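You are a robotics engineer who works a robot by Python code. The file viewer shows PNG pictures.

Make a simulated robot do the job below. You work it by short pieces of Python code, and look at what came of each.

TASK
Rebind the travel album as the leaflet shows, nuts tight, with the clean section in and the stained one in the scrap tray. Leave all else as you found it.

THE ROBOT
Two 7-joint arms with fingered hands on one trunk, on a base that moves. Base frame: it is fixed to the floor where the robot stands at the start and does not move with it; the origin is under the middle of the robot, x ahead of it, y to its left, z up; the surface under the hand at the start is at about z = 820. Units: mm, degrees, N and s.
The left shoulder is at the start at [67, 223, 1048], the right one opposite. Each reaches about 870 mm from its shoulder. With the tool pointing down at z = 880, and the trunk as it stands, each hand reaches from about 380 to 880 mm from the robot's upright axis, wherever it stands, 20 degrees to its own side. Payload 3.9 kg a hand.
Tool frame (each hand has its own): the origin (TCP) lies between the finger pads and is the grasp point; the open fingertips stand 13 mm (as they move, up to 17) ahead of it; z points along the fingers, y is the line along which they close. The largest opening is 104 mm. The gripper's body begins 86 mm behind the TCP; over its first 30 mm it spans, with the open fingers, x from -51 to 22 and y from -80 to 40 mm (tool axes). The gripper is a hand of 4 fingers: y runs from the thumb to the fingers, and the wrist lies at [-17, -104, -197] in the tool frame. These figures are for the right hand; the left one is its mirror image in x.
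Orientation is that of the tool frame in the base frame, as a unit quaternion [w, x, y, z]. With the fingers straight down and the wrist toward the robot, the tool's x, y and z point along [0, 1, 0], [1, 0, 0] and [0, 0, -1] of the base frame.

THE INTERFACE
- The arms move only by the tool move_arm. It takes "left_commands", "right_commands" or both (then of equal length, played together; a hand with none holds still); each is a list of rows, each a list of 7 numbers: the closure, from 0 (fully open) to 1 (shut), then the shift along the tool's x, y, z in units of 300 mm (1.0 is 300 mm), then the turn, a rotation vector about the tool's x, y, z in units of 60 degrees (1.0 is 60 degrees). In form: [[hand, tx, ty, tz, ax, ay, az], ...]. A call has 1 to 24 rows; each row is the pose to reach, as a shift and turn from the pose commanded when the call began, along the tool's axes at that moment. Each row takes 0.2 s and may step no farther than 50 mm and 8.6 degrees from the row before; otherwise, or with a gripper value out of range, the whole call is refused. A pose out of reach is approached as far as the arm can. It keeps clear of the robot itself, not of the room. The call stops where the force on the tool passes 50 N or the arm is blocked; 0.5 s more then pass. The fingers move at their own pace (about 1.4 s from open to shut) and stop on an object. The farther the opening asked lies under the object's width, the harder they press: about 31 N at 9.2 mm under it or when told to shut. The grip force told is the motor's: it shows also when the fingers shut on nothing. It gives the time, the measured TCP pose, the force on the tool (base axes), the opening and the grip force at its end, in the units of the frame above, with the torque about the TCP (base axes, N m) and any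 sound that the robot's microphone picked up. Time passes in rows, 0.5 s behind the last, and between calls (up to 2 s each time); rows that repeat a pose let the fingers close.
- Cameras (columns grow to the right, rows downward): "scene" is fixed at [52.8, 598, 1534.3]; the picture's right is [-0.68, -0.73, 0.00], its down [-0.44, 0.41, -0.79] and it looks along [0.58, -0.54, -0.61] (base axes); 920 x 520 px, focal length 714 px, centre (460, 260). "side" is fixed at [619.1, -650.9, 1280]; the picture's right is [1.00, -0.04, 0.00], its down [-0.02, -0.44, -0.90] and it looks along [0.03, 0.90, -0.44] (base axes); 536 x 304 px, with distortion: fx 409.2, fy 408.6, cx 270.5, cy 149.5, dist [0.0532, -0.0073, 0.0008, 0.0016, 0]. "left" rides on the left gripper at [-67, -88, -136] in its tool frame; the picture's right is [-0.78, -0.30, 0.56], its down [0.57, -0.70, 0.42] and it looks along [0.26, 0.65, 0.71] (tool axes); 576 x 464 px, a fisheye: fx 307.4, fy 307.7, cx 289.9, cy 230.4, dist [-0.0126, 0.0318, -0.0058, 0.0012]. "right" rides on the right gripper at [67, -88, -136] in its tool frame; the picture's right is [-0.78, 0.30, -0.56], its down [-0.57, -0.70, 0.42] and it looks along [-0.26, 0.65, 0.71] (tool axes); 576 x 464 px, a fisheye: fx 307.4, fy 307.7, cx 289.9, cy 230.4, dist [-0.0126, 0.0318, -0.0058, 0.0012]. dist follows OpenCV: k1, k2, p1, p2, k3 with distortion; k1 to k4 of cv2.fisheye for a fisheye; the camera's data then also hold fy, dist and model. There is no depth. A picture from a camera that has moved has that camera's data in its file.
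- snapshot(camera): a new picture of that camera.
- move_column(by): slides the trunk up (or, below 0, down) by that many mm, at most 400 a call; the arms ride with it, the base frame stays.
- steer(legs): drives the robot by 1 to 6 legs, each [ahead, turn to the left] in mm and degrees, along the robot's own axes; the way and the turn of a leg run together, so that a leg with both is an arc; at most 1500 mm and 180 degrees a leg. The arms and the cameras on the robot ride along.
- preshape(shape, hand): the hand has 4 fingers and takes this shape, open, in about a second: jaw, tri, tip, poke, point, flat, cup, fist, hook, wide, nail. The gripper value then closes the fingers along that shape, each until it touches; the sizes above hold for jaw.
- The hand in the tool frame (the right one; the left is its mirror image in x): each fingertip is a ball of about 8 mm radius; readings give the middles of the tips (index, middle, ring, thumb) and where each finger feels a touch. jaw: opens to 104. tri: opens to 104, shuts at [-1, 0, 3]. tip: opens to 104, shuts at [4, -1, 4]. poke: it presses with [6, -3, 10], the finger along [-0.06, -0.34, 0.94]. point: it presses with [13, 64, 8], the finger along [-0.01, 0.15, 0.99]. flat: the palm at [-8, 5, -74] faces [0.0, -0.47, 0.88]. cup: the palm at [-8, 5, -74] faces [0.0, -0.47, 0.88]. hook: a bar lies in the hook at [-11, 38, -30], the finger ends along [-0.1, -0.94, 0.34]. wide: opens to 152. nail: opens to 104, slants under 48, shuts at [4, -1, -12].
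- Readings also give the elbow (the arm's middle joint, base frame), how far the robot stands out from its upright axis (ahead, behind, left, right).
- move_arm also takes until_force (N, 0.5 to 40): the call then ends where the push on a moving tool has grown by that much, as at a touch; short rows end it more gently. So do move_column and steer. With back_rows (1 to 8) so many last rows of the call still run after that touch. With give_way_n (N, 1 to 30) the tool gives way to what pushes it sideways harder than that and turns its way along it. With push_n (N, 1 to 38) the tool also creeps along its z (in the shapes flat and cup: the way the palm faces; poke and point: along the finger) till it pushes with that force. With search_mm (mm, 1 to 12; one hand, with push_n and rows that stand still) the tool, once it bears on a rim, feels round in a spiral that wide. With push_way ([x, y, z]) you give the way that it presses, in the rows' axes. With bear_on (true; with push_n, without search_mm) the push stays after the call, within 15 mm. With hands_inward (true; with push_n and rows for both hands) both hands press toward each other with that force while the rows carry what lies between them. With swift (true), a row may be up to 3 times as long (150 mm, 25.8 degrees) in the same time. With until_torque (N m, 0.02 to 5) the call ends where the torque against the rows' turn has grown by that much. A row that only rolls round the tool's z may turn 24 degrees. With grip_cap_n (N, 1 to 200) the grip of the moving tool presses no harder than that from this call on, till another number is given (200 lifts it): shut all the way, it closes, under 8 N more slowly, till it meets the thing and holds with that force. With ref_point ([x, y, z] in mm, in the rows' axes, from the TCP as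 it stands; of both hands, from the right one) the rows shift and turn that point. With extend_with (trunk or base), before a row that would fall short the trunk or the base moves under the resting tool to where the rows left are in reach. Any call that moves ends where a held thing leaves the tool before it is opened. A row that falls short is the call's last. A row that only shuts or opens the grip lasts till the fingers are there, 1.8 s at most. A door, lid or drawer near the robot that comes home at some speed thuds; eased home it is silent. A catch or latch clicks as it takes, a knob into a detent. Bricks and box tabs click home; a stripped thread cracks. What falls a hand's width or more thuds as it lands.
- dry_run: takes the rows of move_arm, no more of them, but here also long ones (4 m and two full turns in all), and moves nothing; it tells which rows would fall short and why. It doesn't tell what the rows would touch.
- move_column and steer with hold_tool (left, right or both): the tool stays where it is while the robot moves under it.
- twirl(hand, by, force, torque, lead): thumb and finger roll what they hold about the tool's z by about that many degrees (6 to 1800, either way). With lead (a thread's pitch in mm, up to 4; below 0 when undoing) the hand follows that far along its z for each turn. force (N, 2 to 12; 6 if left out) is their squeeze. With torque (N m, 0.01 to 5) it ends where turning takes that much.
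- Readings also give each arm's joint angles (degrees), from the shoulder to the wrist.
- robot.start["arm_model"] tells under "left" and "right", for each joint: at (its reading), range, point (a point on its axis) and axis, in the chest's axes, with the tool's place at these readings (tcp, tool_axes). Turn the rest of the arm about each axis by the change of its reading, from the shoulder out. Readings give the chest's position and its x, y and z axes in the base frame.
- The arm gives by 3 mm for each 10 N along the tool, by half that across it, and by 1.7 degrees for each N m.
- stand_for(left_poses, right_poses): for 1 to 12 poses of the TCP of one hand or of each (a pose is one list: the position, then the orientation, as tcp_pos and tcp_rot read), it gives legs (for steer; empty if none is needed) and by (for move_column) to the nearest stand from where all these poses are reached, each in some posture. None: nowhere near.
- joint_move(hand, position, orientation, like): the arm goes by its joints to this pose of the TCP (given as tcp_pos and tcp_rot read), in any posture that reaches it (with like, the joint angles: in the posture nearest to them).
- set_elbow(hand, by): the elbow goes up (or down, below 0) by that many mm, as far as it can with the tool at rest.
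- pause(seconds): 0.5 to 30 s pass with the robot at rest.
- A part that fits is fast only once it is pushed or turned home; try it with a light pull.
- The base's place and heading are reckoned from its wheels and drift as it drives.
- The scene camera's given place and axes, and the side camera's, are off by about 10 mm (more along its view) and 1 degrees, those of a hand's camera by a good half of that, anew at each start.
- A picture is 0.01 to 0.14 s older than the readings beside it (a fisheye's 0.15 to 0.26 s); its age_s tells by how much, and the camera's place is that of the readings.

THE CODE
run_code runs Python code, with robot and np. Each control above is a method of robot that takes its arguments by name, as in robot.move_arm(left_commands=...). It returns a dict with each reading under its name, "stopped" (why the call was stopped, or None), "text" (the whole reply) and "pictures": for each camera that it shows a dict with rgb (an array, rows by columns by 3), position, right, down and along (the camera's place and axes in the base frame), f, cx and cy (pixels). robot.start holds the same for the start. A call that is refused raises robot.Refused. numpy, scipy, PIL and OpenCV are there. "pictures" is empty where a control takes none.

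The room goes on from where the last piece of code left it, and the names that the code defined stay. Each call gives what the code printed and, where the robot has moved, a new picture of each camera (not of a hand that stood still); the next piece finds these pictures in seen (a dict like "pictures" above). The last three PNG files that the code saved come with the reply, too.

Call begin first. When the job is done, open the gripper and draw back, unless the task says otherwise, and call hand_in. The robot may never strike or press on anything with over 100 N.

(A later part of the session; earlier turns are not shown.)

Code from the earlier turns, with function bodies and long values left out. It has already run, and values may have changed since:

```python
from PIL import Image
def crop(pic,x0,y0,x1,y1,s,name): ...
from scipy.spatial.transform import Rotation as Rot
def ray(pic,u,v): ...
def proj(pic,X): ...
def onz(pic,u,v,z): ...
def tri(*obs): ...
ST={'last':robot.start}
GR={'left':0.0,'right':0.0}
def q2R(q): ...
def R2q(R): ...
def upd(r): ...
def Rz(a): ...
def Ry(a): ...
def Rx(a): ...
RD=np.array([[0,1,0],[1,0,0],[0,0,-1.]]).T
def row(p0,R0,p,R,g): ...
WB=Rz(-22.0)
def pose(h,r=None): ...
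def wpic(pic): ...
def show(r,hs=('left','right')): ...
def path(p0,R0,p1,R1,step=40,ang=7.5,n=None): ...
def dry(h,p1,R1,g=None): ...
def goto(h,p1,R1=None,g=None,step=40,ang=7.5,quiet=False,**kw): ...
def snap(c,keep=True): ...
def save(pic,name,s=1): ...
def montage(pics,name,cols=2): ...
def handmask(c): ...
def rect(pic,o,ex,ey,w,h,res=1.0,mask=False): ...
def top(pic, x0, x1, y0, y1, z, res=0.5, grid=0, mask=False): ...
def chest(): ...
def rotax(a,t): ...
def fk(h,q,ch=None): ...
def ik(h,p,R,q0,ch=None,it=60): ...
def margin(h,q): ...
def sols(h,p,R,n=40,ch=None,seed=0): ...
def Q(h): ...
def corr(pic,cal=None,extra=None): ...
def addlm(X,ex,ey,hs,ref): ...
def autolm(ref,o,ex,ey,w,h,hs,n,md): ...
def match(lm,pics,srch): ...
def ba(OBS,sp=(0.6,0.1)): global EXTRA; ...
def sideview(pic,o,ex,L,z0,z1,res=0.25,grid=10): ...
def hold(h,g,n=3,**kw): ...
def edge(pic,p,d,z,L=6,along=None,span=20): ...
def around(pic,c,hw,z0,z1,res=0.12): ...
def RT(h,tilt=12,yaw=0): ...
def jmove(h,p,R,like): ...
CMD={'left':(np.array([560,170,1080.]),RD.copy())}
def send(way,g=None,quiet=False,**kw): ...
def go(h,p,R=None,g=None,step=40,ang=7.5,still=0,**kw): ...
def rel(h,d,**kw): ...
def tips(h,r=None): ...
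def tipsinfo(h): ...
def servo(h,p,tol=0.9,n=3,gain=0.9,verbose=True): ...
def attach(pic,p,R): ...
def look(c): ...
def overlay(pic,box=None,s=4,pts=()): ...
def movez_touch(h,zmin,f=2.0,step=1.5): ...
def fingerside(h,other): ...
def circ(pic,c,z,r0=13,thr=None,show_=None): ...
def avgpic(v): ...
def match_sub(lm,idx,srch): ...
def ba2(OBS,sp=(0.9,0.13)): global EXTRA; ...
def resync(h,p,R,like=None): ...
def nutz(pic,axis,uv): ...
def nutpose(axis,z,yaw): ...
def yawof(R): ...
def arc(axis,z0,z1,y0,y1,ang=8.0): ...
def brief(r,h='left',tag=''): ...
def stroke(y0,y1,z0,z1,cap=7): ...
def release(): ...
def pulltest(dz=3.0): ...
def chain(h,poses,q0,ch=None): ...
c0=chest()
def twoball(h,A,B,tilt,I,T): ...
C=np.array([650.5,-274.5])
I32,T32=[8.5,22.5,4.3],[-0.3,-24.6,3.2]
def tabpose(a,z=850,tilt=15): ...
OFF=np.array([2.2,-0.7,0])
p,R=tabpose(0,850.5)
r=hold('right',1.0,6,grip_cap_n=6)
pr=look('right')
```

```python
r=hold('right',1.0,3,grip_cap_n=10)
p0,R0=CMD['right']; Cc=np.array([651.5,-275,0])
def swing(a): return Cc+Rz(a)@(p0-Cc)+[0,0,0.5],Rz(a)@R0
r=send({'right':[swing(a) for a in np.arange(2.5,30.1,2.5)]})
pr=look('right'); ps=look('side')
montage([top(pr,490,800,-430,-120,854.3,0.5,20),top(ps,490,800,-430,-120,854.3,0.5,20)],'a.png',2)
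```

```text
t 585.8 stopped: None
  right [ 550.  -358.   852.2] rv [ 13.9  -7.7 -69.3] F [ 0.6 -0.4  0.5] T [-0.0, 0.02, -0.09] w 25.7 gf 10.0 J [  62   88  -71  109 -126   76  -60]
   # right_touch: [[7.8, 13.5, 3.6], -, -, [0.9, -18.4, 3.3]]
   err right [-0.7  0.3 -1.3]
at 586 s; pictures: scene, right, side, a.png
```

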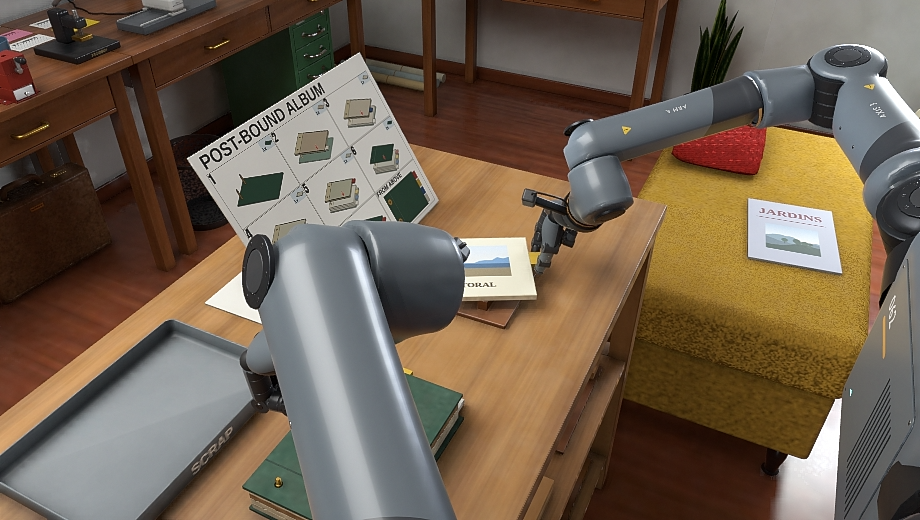

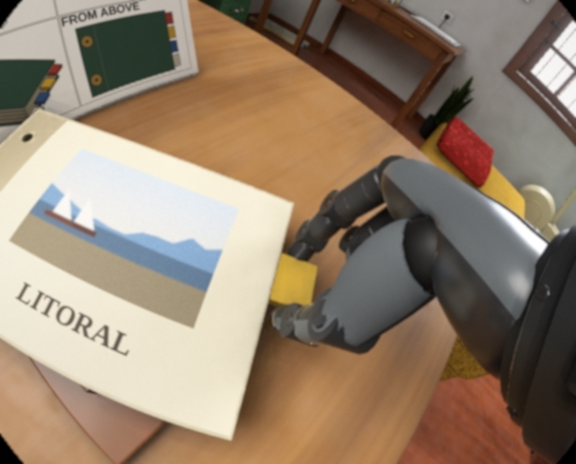

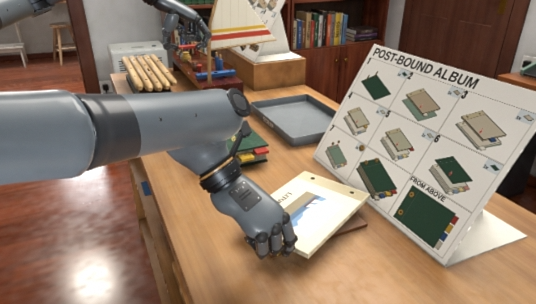

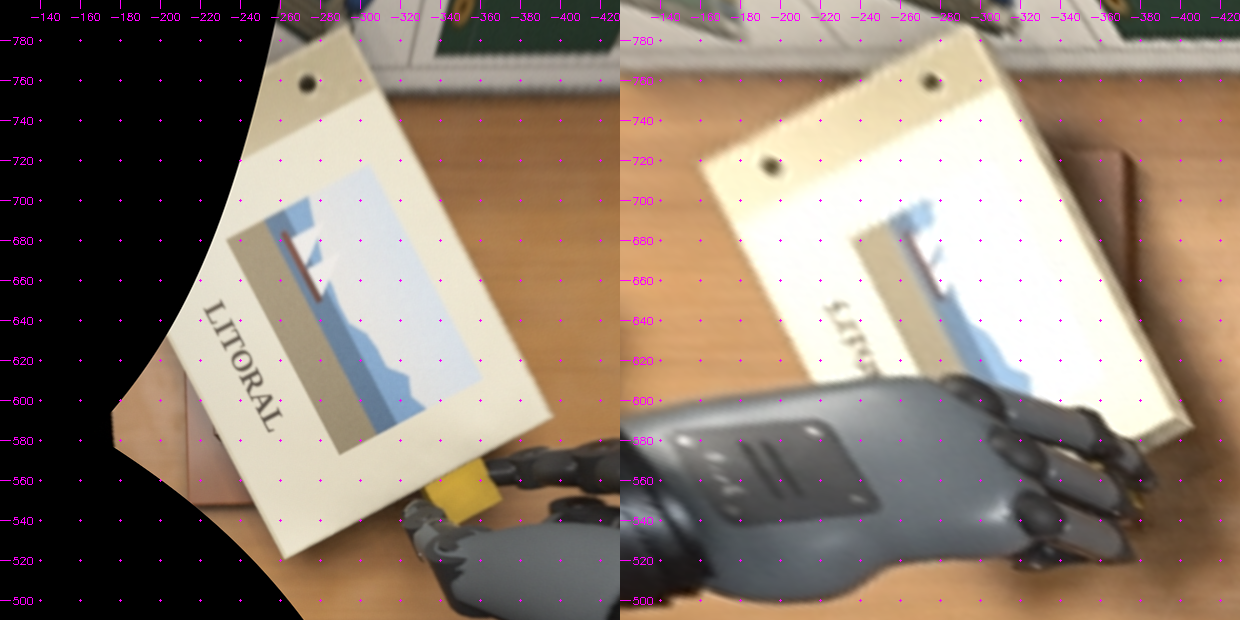

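```python
r=send({'right':[swing(a) for a in np.arange(32.5,80.1,2.5)]})
pr=look('right'); ps=look('side')
montage([top(pr,490,800,-430,-120,854.3,0.5,20),top(ps,490,800,-430,-120,854.3,0.5,20)],'a.png',2)
```

```text
t 590.3 stopped: None
  right [ 650.9 -406.3  854.9] rv [ 15.4  -1.3 -19.5] F [ 0.3  0.4 -1.2] T [0.01, 0.01, -0.06] w 24.3 gf 9.7 J [  55   84  -69   76  -86   36 -150]
   # right_touch: [[7.6, 14.2, 4.6], -, -, [0.9, -17.6, 3.2]]
   err right [ 0.3 -0.6  1.4]
at 590 s; pictures: scene, right, side, a.png
```

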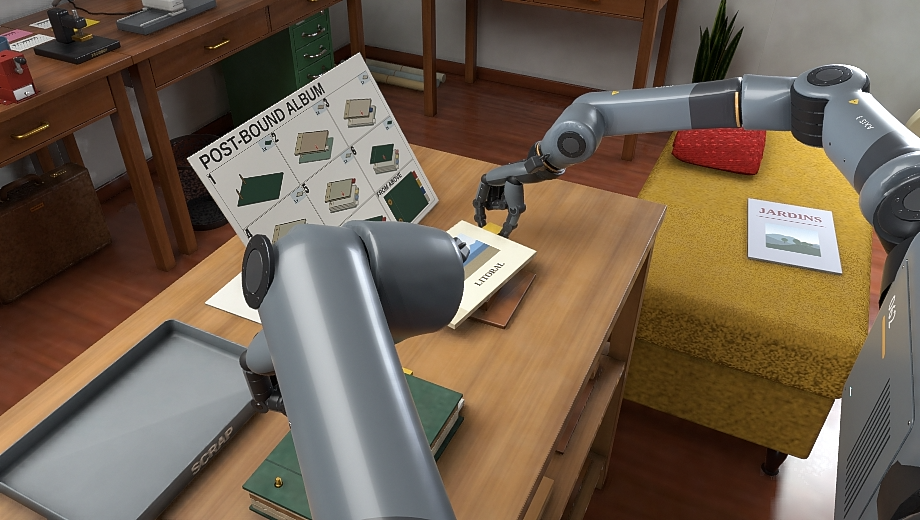

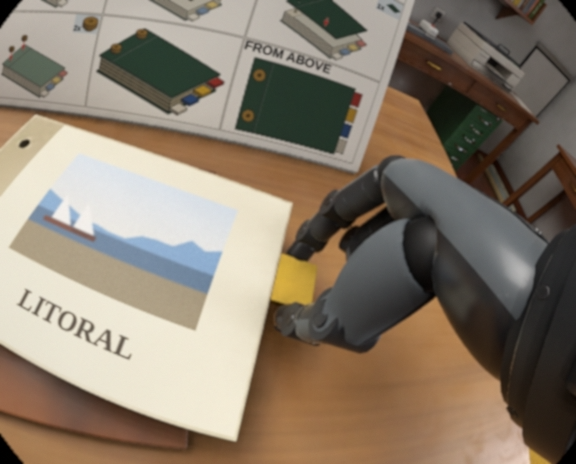

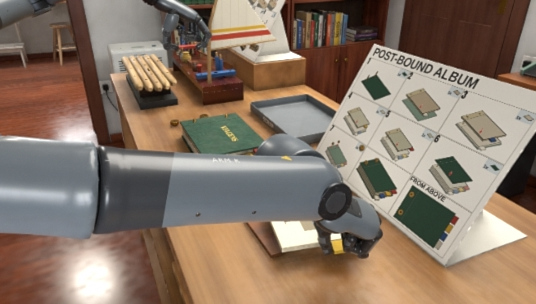

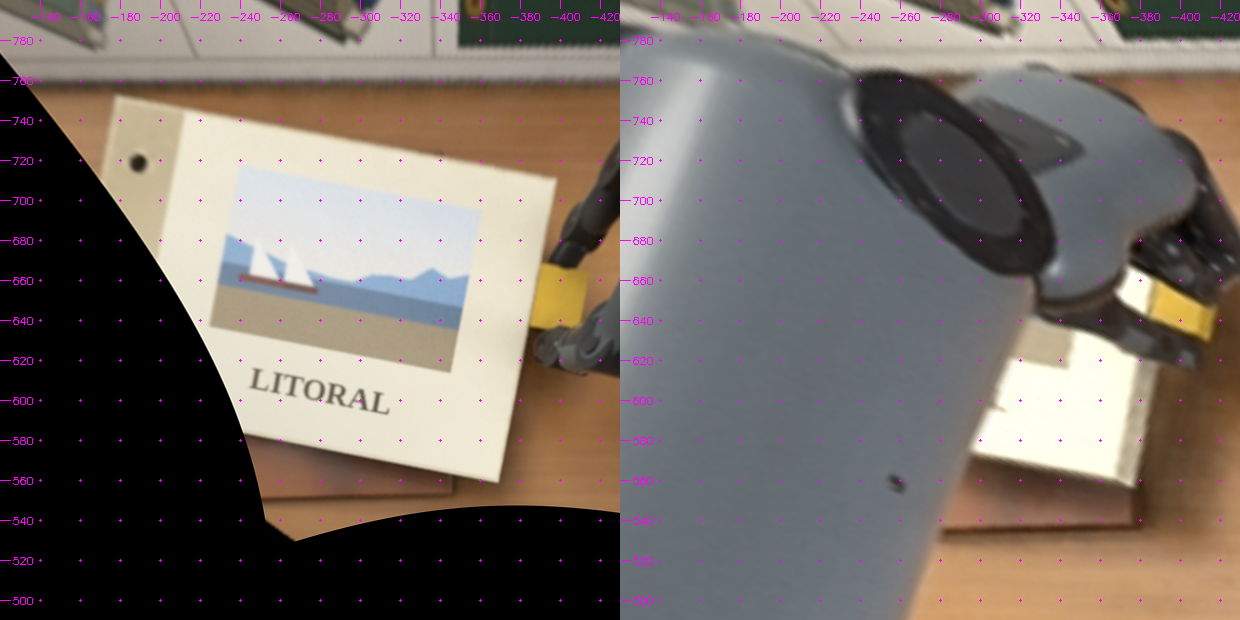

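```python
rel('right',[0,0,-1.2],quiet=True)
r=hold('right',0.5,4); show(r,('right',))
rel('right',[0,-8,50],step=12,quiet=True)
upd(robot.preshape(shape='tip',hand='left')); GR['left']=0; GR['right']=0
r=upd(robot.move_arm(left_commands=[[0,0,0,0,0,0,0]]*5,right_commands=[[0,0,0,0,0,0,0]]*5,grip_cap_n=200)); print(r['left_fingertips'],r['right_fingertips'])
def ftips(h):
    t=np.array(ST['last'][h+'_fingertips']); return t[0],t[3]
LH=111.0   # half length of a section
def obj2w(c,yaw,z,u,v):
    """u across the sheet (away from the robot), v along it (toward the spine)"""
    return np.r_[np.array(c,float)+Rz(yaw)[:2,:2]@np.array([u,v]),z]
def grasp_poses(c,yaw,z,spec,gap=0,tilt=12,T=None):
    out={}
    for h in ('left','right'):
        (ui,vi),(ut,vt)=spec[h]; s=1 if h=='left' else -1; I,Th=T[h] if T else ftips(h)
        out[h]=twoball(h,obj2w(c,yaw,z,ui,vi+s*(7+gap)),obj2w(c,yaw,z,ut,vt+s*(7+gap)),tilt,I,Th)
    return out
SPEC_Y={'left':((58.5,LH),(-58.5,LH)),'right':((58.5,-LH),(-58.5,-LH))}
gp=grasp_poses((655.5,-273),-10.6,900,SPEC_Y,gap=8)
for h in gp: print(h,gp[h][0],gp[h][1][:,2],np.degrees(Rot.from_matrix(gp[h][1]@RD.T).as_rotvec()))
print(dry('left',gp['left'][0]+[0,0,40],gp['left'][1])['text']); print(dry('right',*gp['right'])['text'])
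for cc,yy,zz in (((655.5,-273),-10.6,852),((466,-255),-10,828),((466,-240),0,828),((611,87),0,850)):
    g_=grasp_poses(cc,yy,zz,SPEC_Y)
    for h in g_: print(cc,h,chain(h,[g_[h]],{'left':[88,20,-86,59,-110,50,-107],'right':Q('right')}[h]))
```

```text
t 592.8 stopped: None
  right [ 651.6 -406.3  852.3] rv [ 15.3  -1.2 -19.6] F [-0.9 -0.2  0.3] T [-0.01, 0.02, 0.01] w 52.1 gf 0.0 J [  55   84  -69   76  -85   36 -150]
[[-11.5, 58.6, 3.2], [10.8, -2.9, -45.7], [29.9, -6.7, -55.1], [-0.3, -60.2, 1.1]] [[12.3, 57.5, 3.0], [-11.2, -3.1, -46.4], [-29.4, -7.3, -53.3], [-0.4, -59.6, 0.5]]
left [ 680.  -143.   900.9] [-0.  -0.2 -1. ] [-12.    0.7  -5.1]
right [ 631.5 -403.1  900.5] [ 0.1  0.2 -1. ] [ 12.   -1.7 -16.9]
every row is in reach
left fingertips at the last pose, as now bent (base frame): [[744.0, 127.0, 940.0], [675.0, 141.0, 983.0], [665.0, 159.0, 987.0], [626.0, 105.0, 940.0]]
every row is in reach
right fingertips at the last pose, as now bent (base frame): [[795.0, -120.0, 899.0], [737.0, -158.0, 942.0], [735.0, -178.0, 946.0], [678.0, -143.0, 899.0]]
(655.5, -273) left [(True, 39, [88, 16, -84, 48, -107, 47, -122])]
(655.5, -273) right [(True, 25, [55, 87, -69, 82, -91, 36, -147])]
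(466, -255) left [(True, 38, [94, 30, -93, 98, -126, 59, -77])]
(466, -255) right [(True, 23, [42, 118, -72, 121, -107, 20, -122])]
(466, -240) left [(True, 37, [96, 29, -93, 103, -127, 68, -64])]
(466, -240) right [(True, 19, [40, 113, -71, 115, -86, 16, -153])]
(611, 87) left [(True, 47, [83, 78, -95, 97, -105, 36, -121])]
(611, 87) right [(True, 39, [74, 52, -74, 94, -125, 59, -102])]
at 597 s; pictures: scene, right, left, side
```

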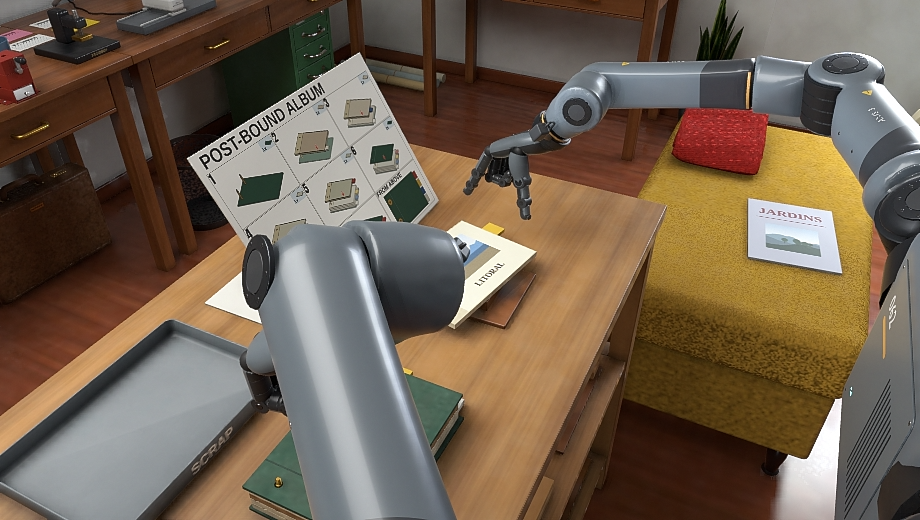

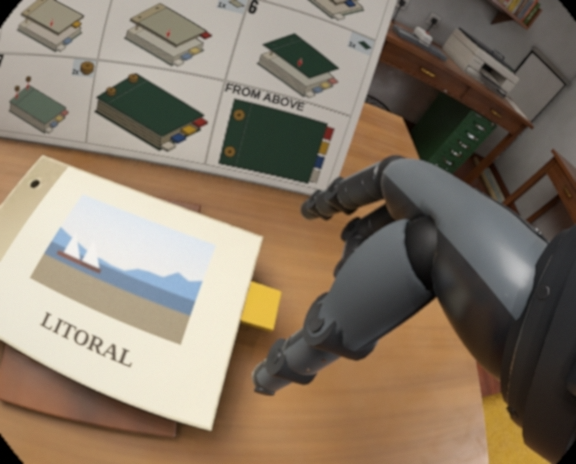

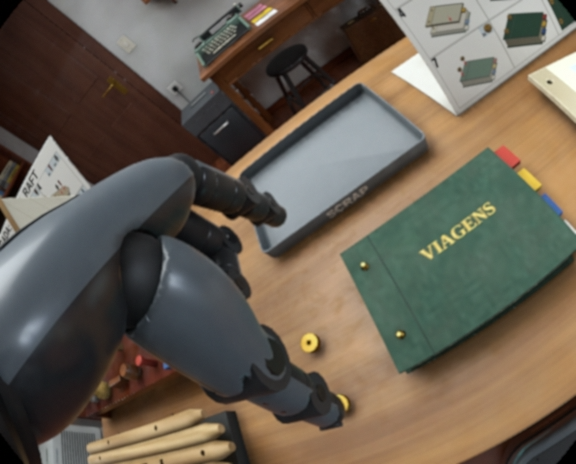

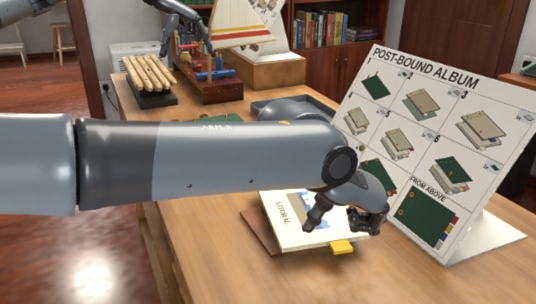

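```python
go('right',gp['right'][0]+[0,0,60],gp['right'][1],quiet=True)
r=upd(robot.move_column(by=-80,hold_tool='both')); show(r); print(chest()[0])
for cc,yy,zz in (((655.5,-273),-10.6,852),((466,-255),-10,828),((466,-240),-10,828),((611,87),0,850)):
    g_=grasp_poses(cc,yy,zz,SPEC_Y)
    for h in g_: print(cc,h,chain(h,[g_[h]],{'left':[88,20,-76,59,-110,55,-107],'right':[58,85,-52,90,-95,55,-140]}[h]))
resync('right',gp['right'][0]+[0,0,50],gp['right'][1],[60,85,-52,85,-90,60,-150])
CMD['left']=pose('left')
go('left',gp['left'][0]+[-30,40,90],gp['left'][1])
resync('left',gp['left'][0]+[0,0,50],gp['left'][1],[95,20,-76,55,-105,60,-120])
pl=look('left'); pr=look('right')
montage([top(pl,530,780,-430,-120,854.3,0.4,20),top(pr,530,780,-430,-120,854.3,0.4,20)],'a.png',2)
```

```text
t 599.7 stopped: None
  left [ 570.9  200.  1051.9] rv [-0.2  0.   0.2] F [ 1.  -0.3 -0.6] T [-0.04, 0.01, -0.01] w 99.0 gf 0.1 J [  78   76  -42   97 -100   88 -142]
  right [ 632.  -403.7  961.2] rv [ 11.9  -1.8 -16.8] F [ 0.1 -0.4  0.4] T [0.02, 0.0, -0.05] w 104.0 gf 0.0 J [  71   94  -64   81  -82   57 -153]
[   0.2    0.7 1035.6]
(655.5, -273) left [(True, 42, [92, 19, -76, 51, -108, 56, -125])]
(655.5, -273) right [(True, 23, [51, 90, -53, 84, -91, 48, -149])]
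(466, -255) left [(True, 43, [95, 35, -82, 101, -119, 68, -86])]
(466, -255) right [(True, 17, [36, 130, -61, 123, -77, 20, -146])]
(466, -240) left [(True, 41, [94, 38, -82, 103, -119, 67, -86])]
(466, -240) right [(True, 18, [36, 129, -58, 125, -83, 22, -138])]
(611, 87) left [(True, 43, [78, 82, -78, 99, -100, 48, -129])]
(611, 87) right [(True, 43, [73, 54, -61, 96, -121, 70, -110])]
t 600.9 stopped: None
  right [ 631.6 -403.   949.5] rv [ 12.   -1.7 -16.8] F [ 0.3 -0.2 -0.6] T [0.0, -0.02, 0.0] w 104.0 gf 0.1 J [  59   92  -48   81  -87   60 -153]
   err [ 0.1  0.1 -1. ]
t 603.0 stopped: None
  left [ 647.1 -103.4  984.8] rv [-11.9   0.7  -5.2] F [-0.4  1.1 -0.1] T [0.0, -0.04, -0.03] w 99.0 gf 0.0 J [  91   29  -55   65 -114   76 -128]
   err left [-3.  -0.4 -6.1]
t 604.3 stopped: None
  left [ 680.3 -142.9  951.5] rv [-11.9   0.8  -5.3] F [-0.2  0.2  0.6] T [-0.04, -0.01, -0.02] w 99.0 gf 0.0 J [ 102   22  -77   49  -97   62 -130]
   err [0.3 0.1 0.6]
at 604 s; pictures: scene, right, left, side, a.png
```

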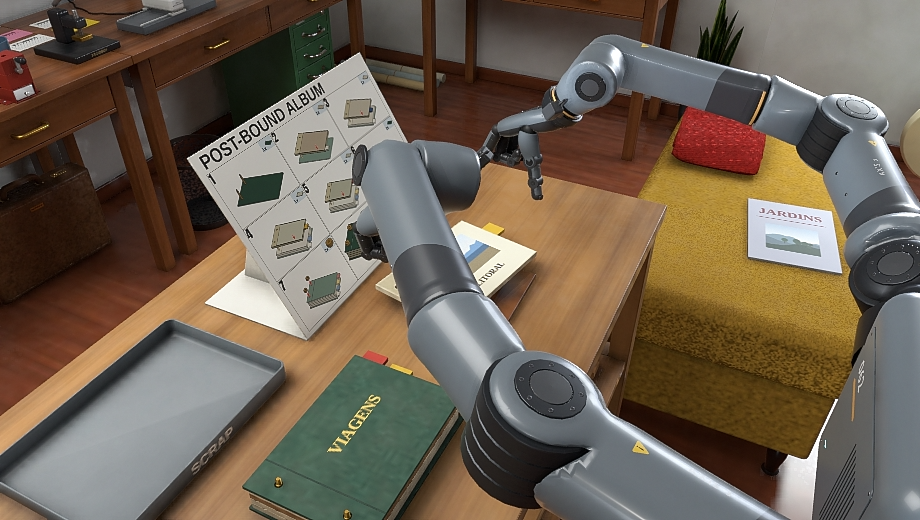

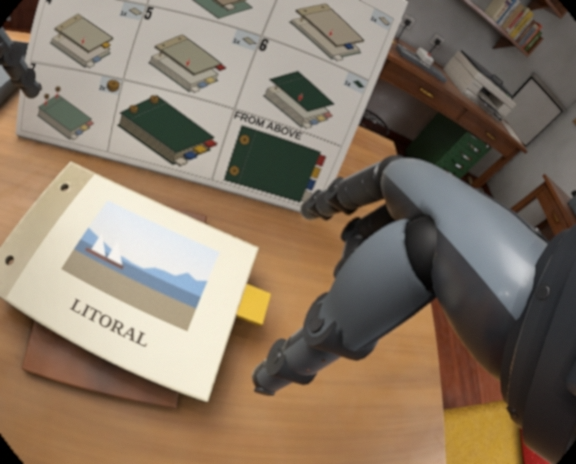

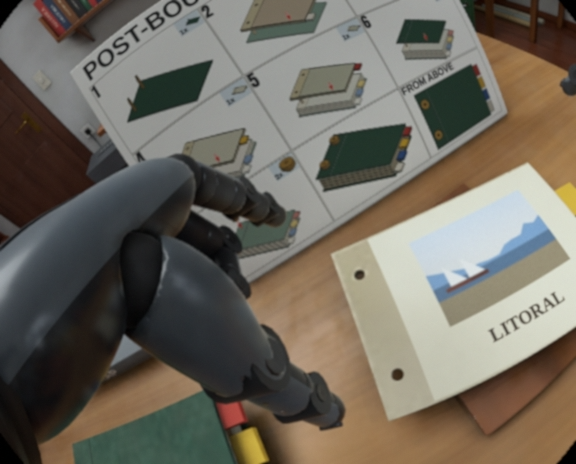

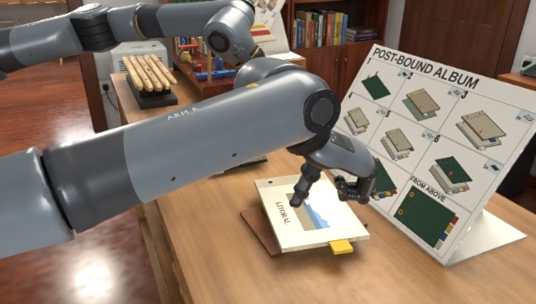

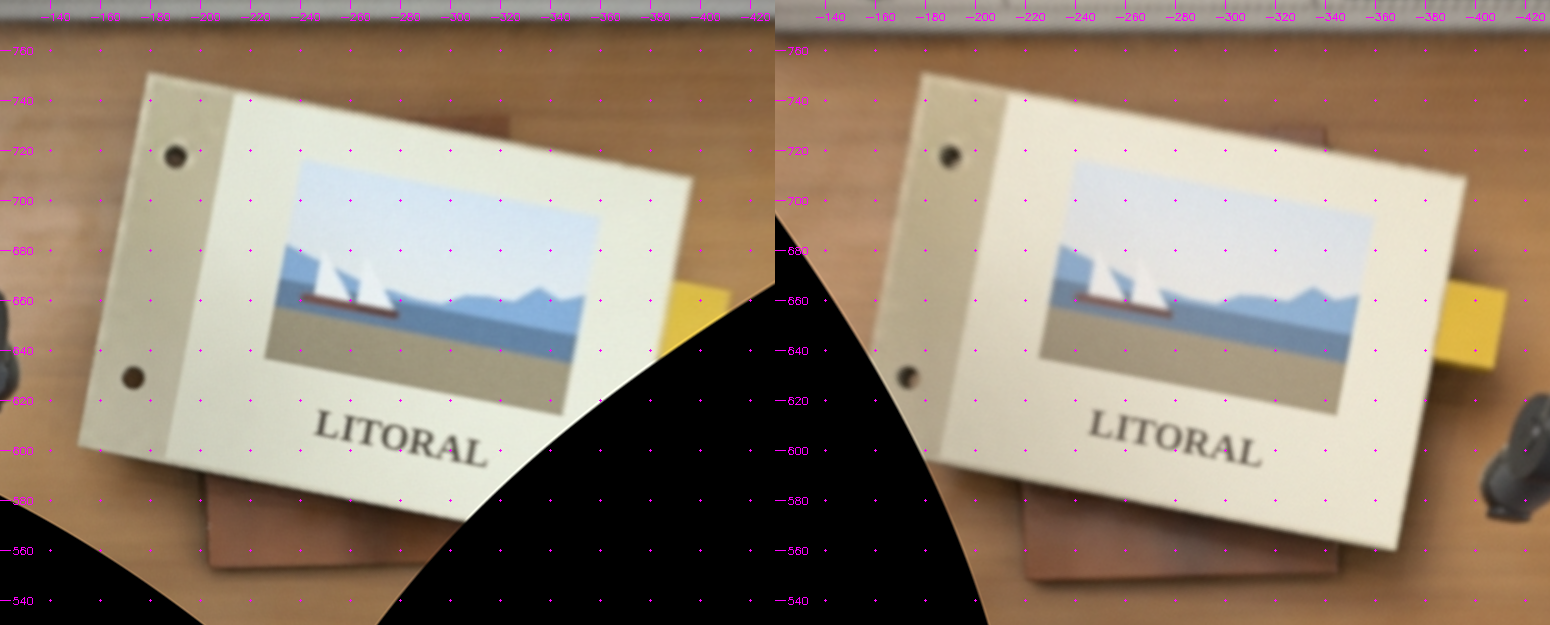

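```python
def go2(tg,step=25,ang=5,still=0,**kw):
    n=max(len(path(*CMD[h],np.array(tg[h][0],float),tg[h][1],step,ang)) for h in tg)
    way={h:path(*CMD[h],np.array(tg[h][0],float),tg[h][1],n=n) for h in tg}
    for h in way: way[h]+= [way[h][-1]]*still
    return send(way,**kw)
def FF(r=None):
    r=r or ST['last']; return {h:WB@np.array(r.get(h+'_mean force',r[h+'_wrist_force'])) for h in('left','right')}
def rep(r,tag=''):
    F=FF(r); s=tag+' t %.1f'%r['t']
    for h in('left','right'):
        s+=' | %s err %s F %s'%(h[0],pose(h,r)[0]-CMD[h][0],F[h])
    print(s,r['stopped'] or '')
    for l in r['text'].split('\n'):
        if 'touch' in l or 'sound' in l or 'heard' in l or 'reach' in l: print('      ',l)
    return F
def move2(d,step=10,still=3,tag='',dl=None,dr=None):
    d=np.array(d,float); dd={'left':d+(0 if dl is None else np.array(dl)),'right':d+(0 if dr is None else np.array(dr))}
    r=go2({h:(CMD[h][0]+dd[h],CMD[h][1]) for h in dd},step=step,still=still,quiet=True); return rep(r,tag)
def inward(a,yaw,**kw):
    v=Rz(yaw)@np.array([0,1.,0]); return move2([0,0,0],dl=-a*v,dr=a*v,step=1.0,**kw)
OBJ=dict(c=np.array([655.6,-273.9]),yaw=-11.0)
TT={h:ftips(h) for h in('left','right')}
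gp=grasp_poses(OBJ['c'],OBJ['yaw'],875,SPEC_Y,gap=6,T=TT); go2(gp,quiet=True)
gp=grasp_poses(OBJ['c'],OBJ['yaw'],850.3,SPEC_Y,gap=5,T=TT); r=go2(gp,step=8,still=3,quiet=True); rep(r)
for h in('left','right'): tipsinfo(h)
tot=5
for a in (3,2,1.5,1.5,1.5):
    F=inward(a,OBJ['yaw'],tag='gap %.1f'%(tot-a)); tot-=a
    if F['left'][1]>5: break
print(ST['last']['left_fingertips'],ST['last']['right_fingertips'])
pl=look('left'); pr=look('right')
montage([overlay(pl,(200,160,480,460),3),overlay(pr,(110,160,390,460),3)],'a.png')
```

```text
t 607.2 | l err [-0.5  0.   0.4] F [0.1 0.3 0.1] | r err [ 1.9 -0.9 -0.2] F [0.3 0.2 0.3] 
left index [ 737.2 -164.3  850.7] thumb [ 619.9 -141.9  850.7] mid [ 678.6 -153.1  850.7]
right index [ 691.9 -406.7  850.1] thumb [ 576.2 -384.4  850.1] mid [ 634.  -395.5  850.1]
gap 2.0 t 608.6 | l err [0.7 0.2 0.4] F [ 0.1  0.1 -0.3] | r err [ 0.2 -1.6  0.1] F [ 0.3 -0.3  0.1] 
gap 0.0 t 610.2 | l err [ 1.7  0.4 -0.2] F [0.  1.2 0. ] | r err [ 0.2 -1.1  0. ] F [-0.4 -1.4 -0.2] 
       left_touch: [[-19.1, 57.2, 3.5], -, -, [-6.7, -60.7, 3.1]]
       right_touch: [-, -, -, [6.7, -60.6, 3.0]]
gap -1.5 t 612.0 | l err [ 1.   0.4 -0.1] F [0.5 3.9 0.1] | r err [ 0.3 -1.5 -1.3] F [-0.8 -3.9  0.2] 
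       left_touch: [[-17.2, 45.9, 7.2], -, -, [-7.6, -56.4, 3.3]]
       right_touch: [[17.9, 58.1, 4.0], -, -, [7.7, -60.1, 1.8]]
gap -3.0 t 613.7 | l err [ 0.9  2.6 -0.5] F [0.3 6.1 0.6] | r err [ 1.  -3.6 -0.5] F [-0.4 -5.3 -0.4] 
       left_touch: [[-17.8, 46.5, 5.7], -, -, [-7.1, -55.9, 2.3]]
       right_touch: [[17.6, 56.4, 4.0], -, -, [7.1, -64.6, 0.1]]
[[-10.8, 48.0, 5.6], [10.8, -2.9, -45.7], [29.9, -6.7, -55.1], [-0.5, -56.5, 0.6]] [[12.3, 57.5, 3.0], [-11.2, -3.1, -46.4], [-29.4, -7.3, -53.3], [0.6, -62.8, -1.5]]
at 615 s; pictures: scene, right, left, side, a.png
```

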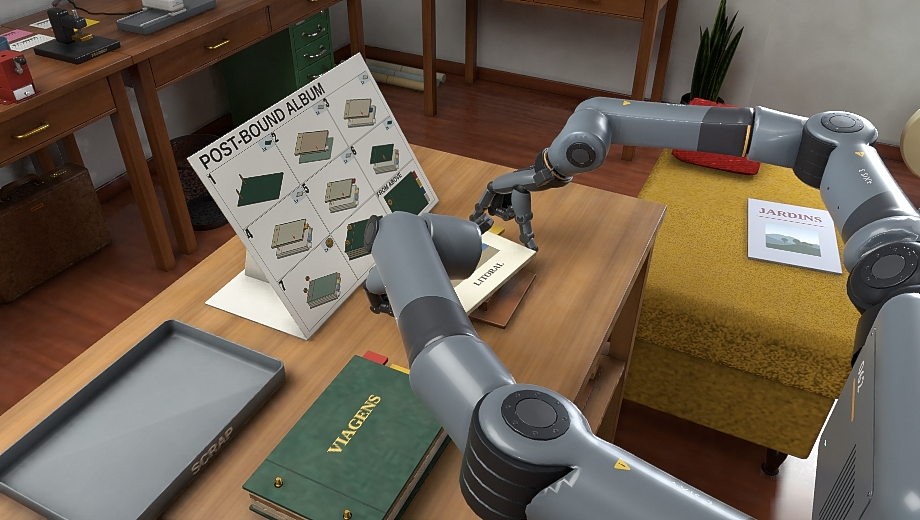

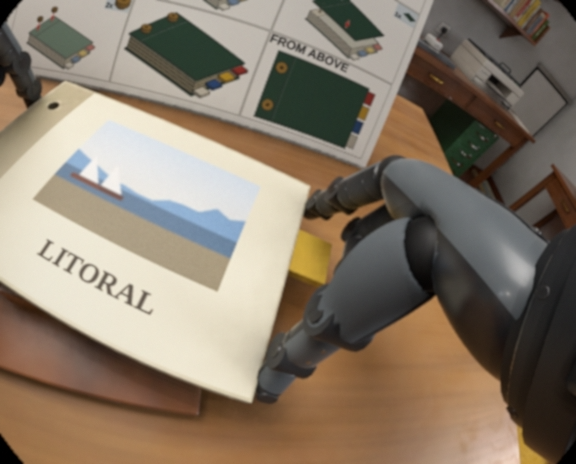

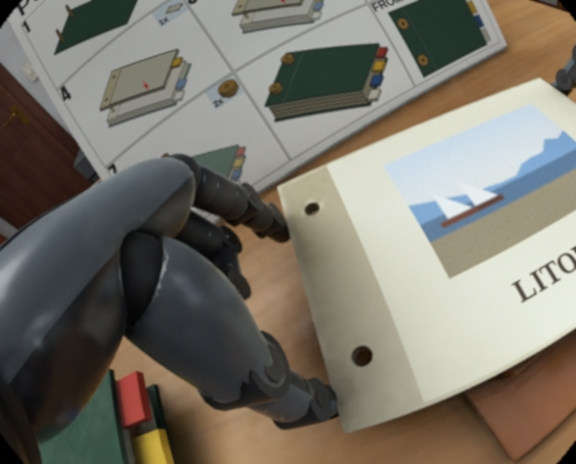

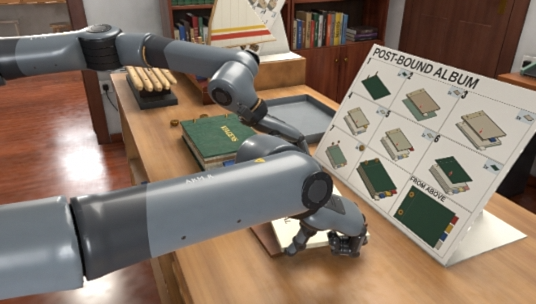

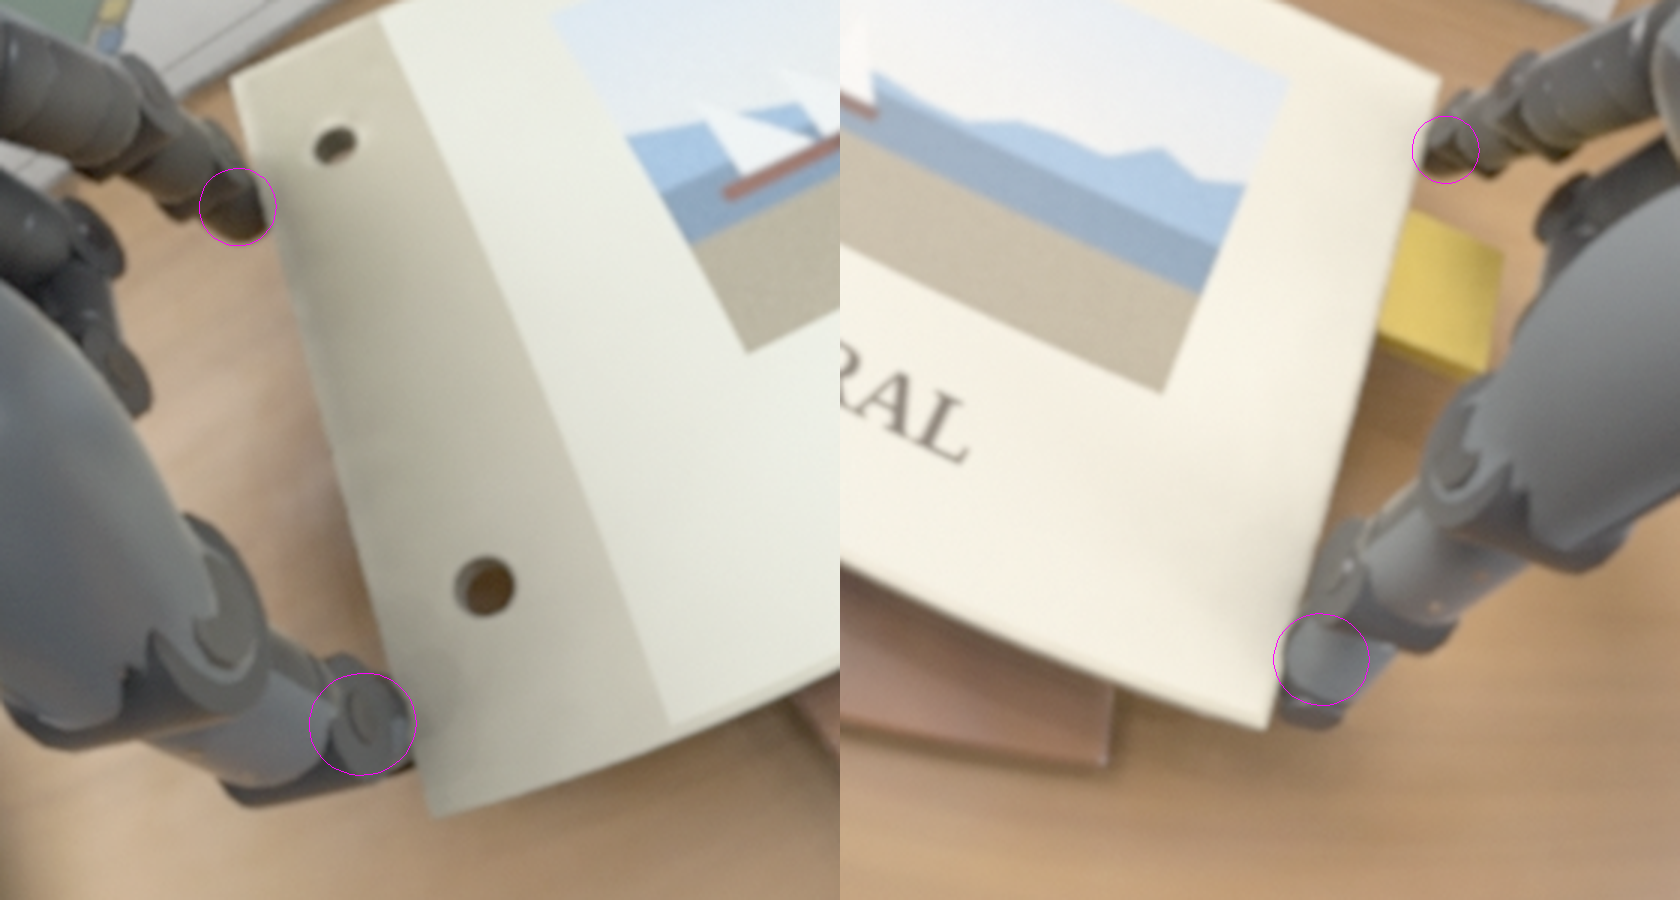

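```python
def hole(pic,c,z,r0=4.5):
    return circ(pic,c,z,r0)
def holes(pic,c,yaw,z,v=LH-16):
    return np.array([hole(pic,obj2w(c,yaw,z,u,v)[:2],z) for u in (45,-45)])
def inhand(pic,X):
    p,R=pic['tcp']; return (np.array(X)-p)@R
def watch(z,tag=''):
    pl=look('left'); H=holes(pl,OBJ['c'],OBJ['yaw'],z)
    print(tag,'holes',H.round(2).tolist(),'tool',pl['tcp'][0],'in hand',inhand(pl,np.c_[H[:,:2],[z,z]]).round(1).tolist()); return pl
watch(854.3)
for i in range(3):
    r=upd(robot.pause(seconds=2)); rep(r); print(r['left_fingertips'][0::3],r['right_fingertips'][0::3],r['left_grip_force'],r['right_grip_force']); pl=watch(854.3)
```

```text
holes [[718.7, -191.55, 4.41], [630.99, -173.67, 4.58]] tool [ 679.6 -151.9  850.5] in hand [[-35.7, 42.8, 3.5], [-26.6, -46.3, 1.8]]
 t 619.7 | l err [ 1.   2.7 -0.3] F [0.5 6.1 0.2] | r err [ 1.  -3.8 -0.4] F [-0.2 -5.9 -0.7] 
       left_touch: [[-18.0, 50.3, 5.9], -, -, [-7.0, -56.5, 3.0]]
       right_touch: [[18.4, 57.0, 3.9], -, -, [7.4, -63.2, 0.9]]
[[-10.8, 51.3, 3.1], [-0.8, -56.0, 2.0]] [[12.3, 57.5, 3.0], [0.6, -62.8, -1.5]] 0.1 0.0
 holes [[718.58, -191.49, 4.4], [631.03, -173.6, 4.59]] tool [ 679.6 -151.8  850.5] in hand [[-35.6, 42.7, 3.5], [-26.6, -46.2, 1.9]]
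 t 622.6 | l err [ 1.1  2.6 -0.5] F [0.3 5.9 0.1] | r err [ 1.  -3.7 -0.6] F [-0.7 -5.9 -0.7] 
       left_touch: [[-18.0, 48.1, 5.8], -, -, [-6.8, -56.8, 2.2]]
       right_touch: [[18.1, 56.6, 3.4], -, -, [7.2, -64.2, -0.2]]
[[-10.8, 49.4, 5.1], [-1.2, -56.2, 1.0]] [[12.3, 57.5, 3.0], [-0.1, -64.2, -1.6]] 0.1 0.1
 holes [[718.86, -191.67, 4.35], [631.24, -173.68, 4.59]] tool [ 679.7 -152.   850.3] in hand [[-35.7, 42.8, 3.4], [-26.6, -46.1, 1.6]]
 t 625.5 | l err [ 1.1  2.6 -0.5] F [0.6 5.8 0. ] | r err [ 0.9 -3.7 -0.6] F [-0.5 -5.8 -0.9] 
       left_touch: [[-17.5, 46.7, 6.8], -, -, [-6.4, -57.0, 2.5]]
       right_touch: [[18.0, 57.9, 4.2], -, -, [5.4, -64.3, 0.5]]
[[-10.4, 48.0, 6.0], [-1.2, -56.2, 1.0]] [[12.3, 57.5, 3.0], [0.0, -63.2, -0.6]] 0.1 0.0
 holes [[718.83, -191.57, 4.42], [631.14, -173.73, 4.61]] tool [ 679.8 -152.   850.3] in hand [[-35.7, 42.7, 3.4], [-26.6, -46.3, 1.5]]
at 626 s; pictures: scene, right, side
```

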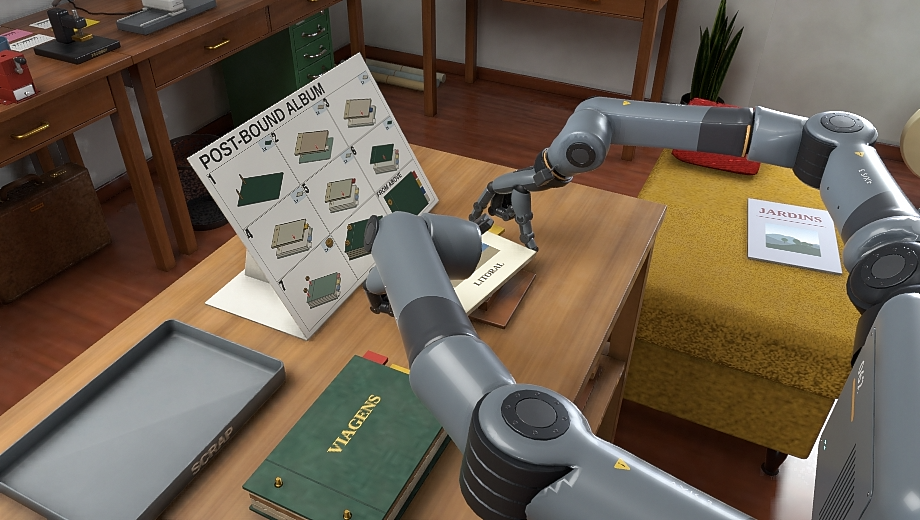

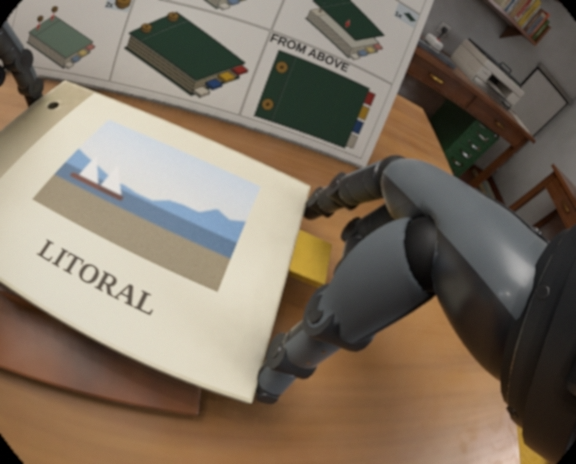

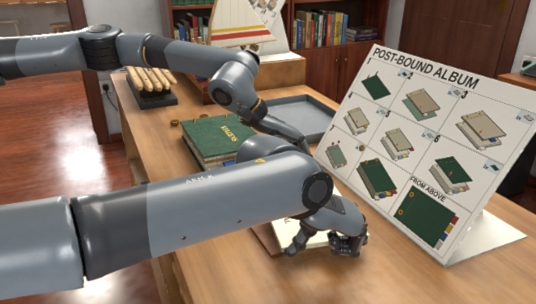

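```python
F=inward(1.3,OBJ['yaw'],tag='more')
F=move2([0,0,6],step=1.5,still=4,tag='lift')
def stereo(z):
    pl=look('left'); pr=look('right'); 
    H=holes(pl,OBJ['c'],OBJ['yaw'],z); print('holes',H.round(2).tolist(),'spacing %.2f'%np.linalg.norm(H[0,:2]-H[1,:2]),'in hand',inhand(pl,np.c_[H[:,:2],[z,z]]).round(1).tolist(),pl['tcp'][0]); return pl,pr
pl,pr=stereo(860.3)
for i in range(2):
    r=upd(robot.pause(seconds=3)); rep(r); print(r['left_fingertips'][0::3],r['right_fingertips'][0::3]); pl,pr=stereo(860.3)
montage([overlay(pl,(200,160,480,460),3),overlay(pr,(110,160,390,460),3)],'a.png')
```

```text
more t 629.9 | l err [ 1.3  3.3 -0.4] F [-0.1  8.4  0.6] | r err [ 0.9 -4.6 -0.6] F [-0.4 -7.9 -0.5] 
       left_touch: [[-17.9, 48.6, 6.5], -, -, [-6.1, -57.3, 2.8]]
       right_touch: [[16.0, 50.4, 6.5], -, -, [6.2, -65.4, -0.5]]
lift t 632.1 | l err [ 2.4  4.2 -2. ] F [-0.2  8.7 -0.8] | r err [-0.  -4.3 -1.3] F [ 0.3 -8.9 -0.8] 
       left_touch: [[-17.9, 49.6, 6.8], -, -, [-7.9, -57.0, 1.7]]
       right_touch: [[17.0, 48.7, 5.8], -, -, [7.4, -65.5, -1.2]]
holes [[716.06, -191.12, 4.22], [630.9, -172.77, 4.56]] spacing 87.11 in hand [[-35.6, 38.9, 2.3], [-26.3, -47.7, 0.5]] [ 681.  -152.   855.4]
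 t 636.5 | l err [ 2.3  4.2 -2. ] F [-0.1  8.5 -1. ] | r err [ 0.  -4.4 -1.2] F [ 0.4 -8.6 -1.1] 
       left_touch: [[-18.2, 49.2, 5.4], -, -, [-7.3, -56.0, 2.4]]
       right_touch: [[15.6, 48.4, 5.4], -, -, [5.3, -66.9, 0.2]]
[[-10.9, 49.9, 5.3], [-0.2, -58.0, 1.0]] [[10.6, 48.0, 4.9], [-1.3, -64.6, -2.3]]
holes [[715.59, -191.11, 4.21], [630.79, -172.99, 4.52]] spacing 86.71 in hand [[-35.7, 38.5, 2.2], [-26.6, -47.7, 0.5]] [ 680.9 -151.9  855.3]
 t 641.0 | l err [ 1.8  1.9 -0.3] F [-0.1  9.1 -0.9] | r err [-0.  -4.6 -1.3] F [ 0.2 -9.2 -1.1] 
       left_touch: [[-17.0, 51.1, 5.8], -, -, [-7.4, -56.7, 2.7]]
       right_touch: [[16.6, 49.0, 6.1], -, -, [7.2, -65.6, -0.6]]
[[-10.9, 50.9, 4.8], [-0.7, -56.2, 0.8]] [[11.5, 49.2, 4.2], [0.0, -63.7, -1.2]]
holes [[715.84, -192.57, 4.2], [630.73, -174.63, 4.55]] spacing 86.98 in hand [[-35.4, 39.3, 2.8], [-26.4, -47.2, 1.0]] [ 680.3 -153.5  856. ]
at 642 s; pictures: scene, right, left, side, a.png
```

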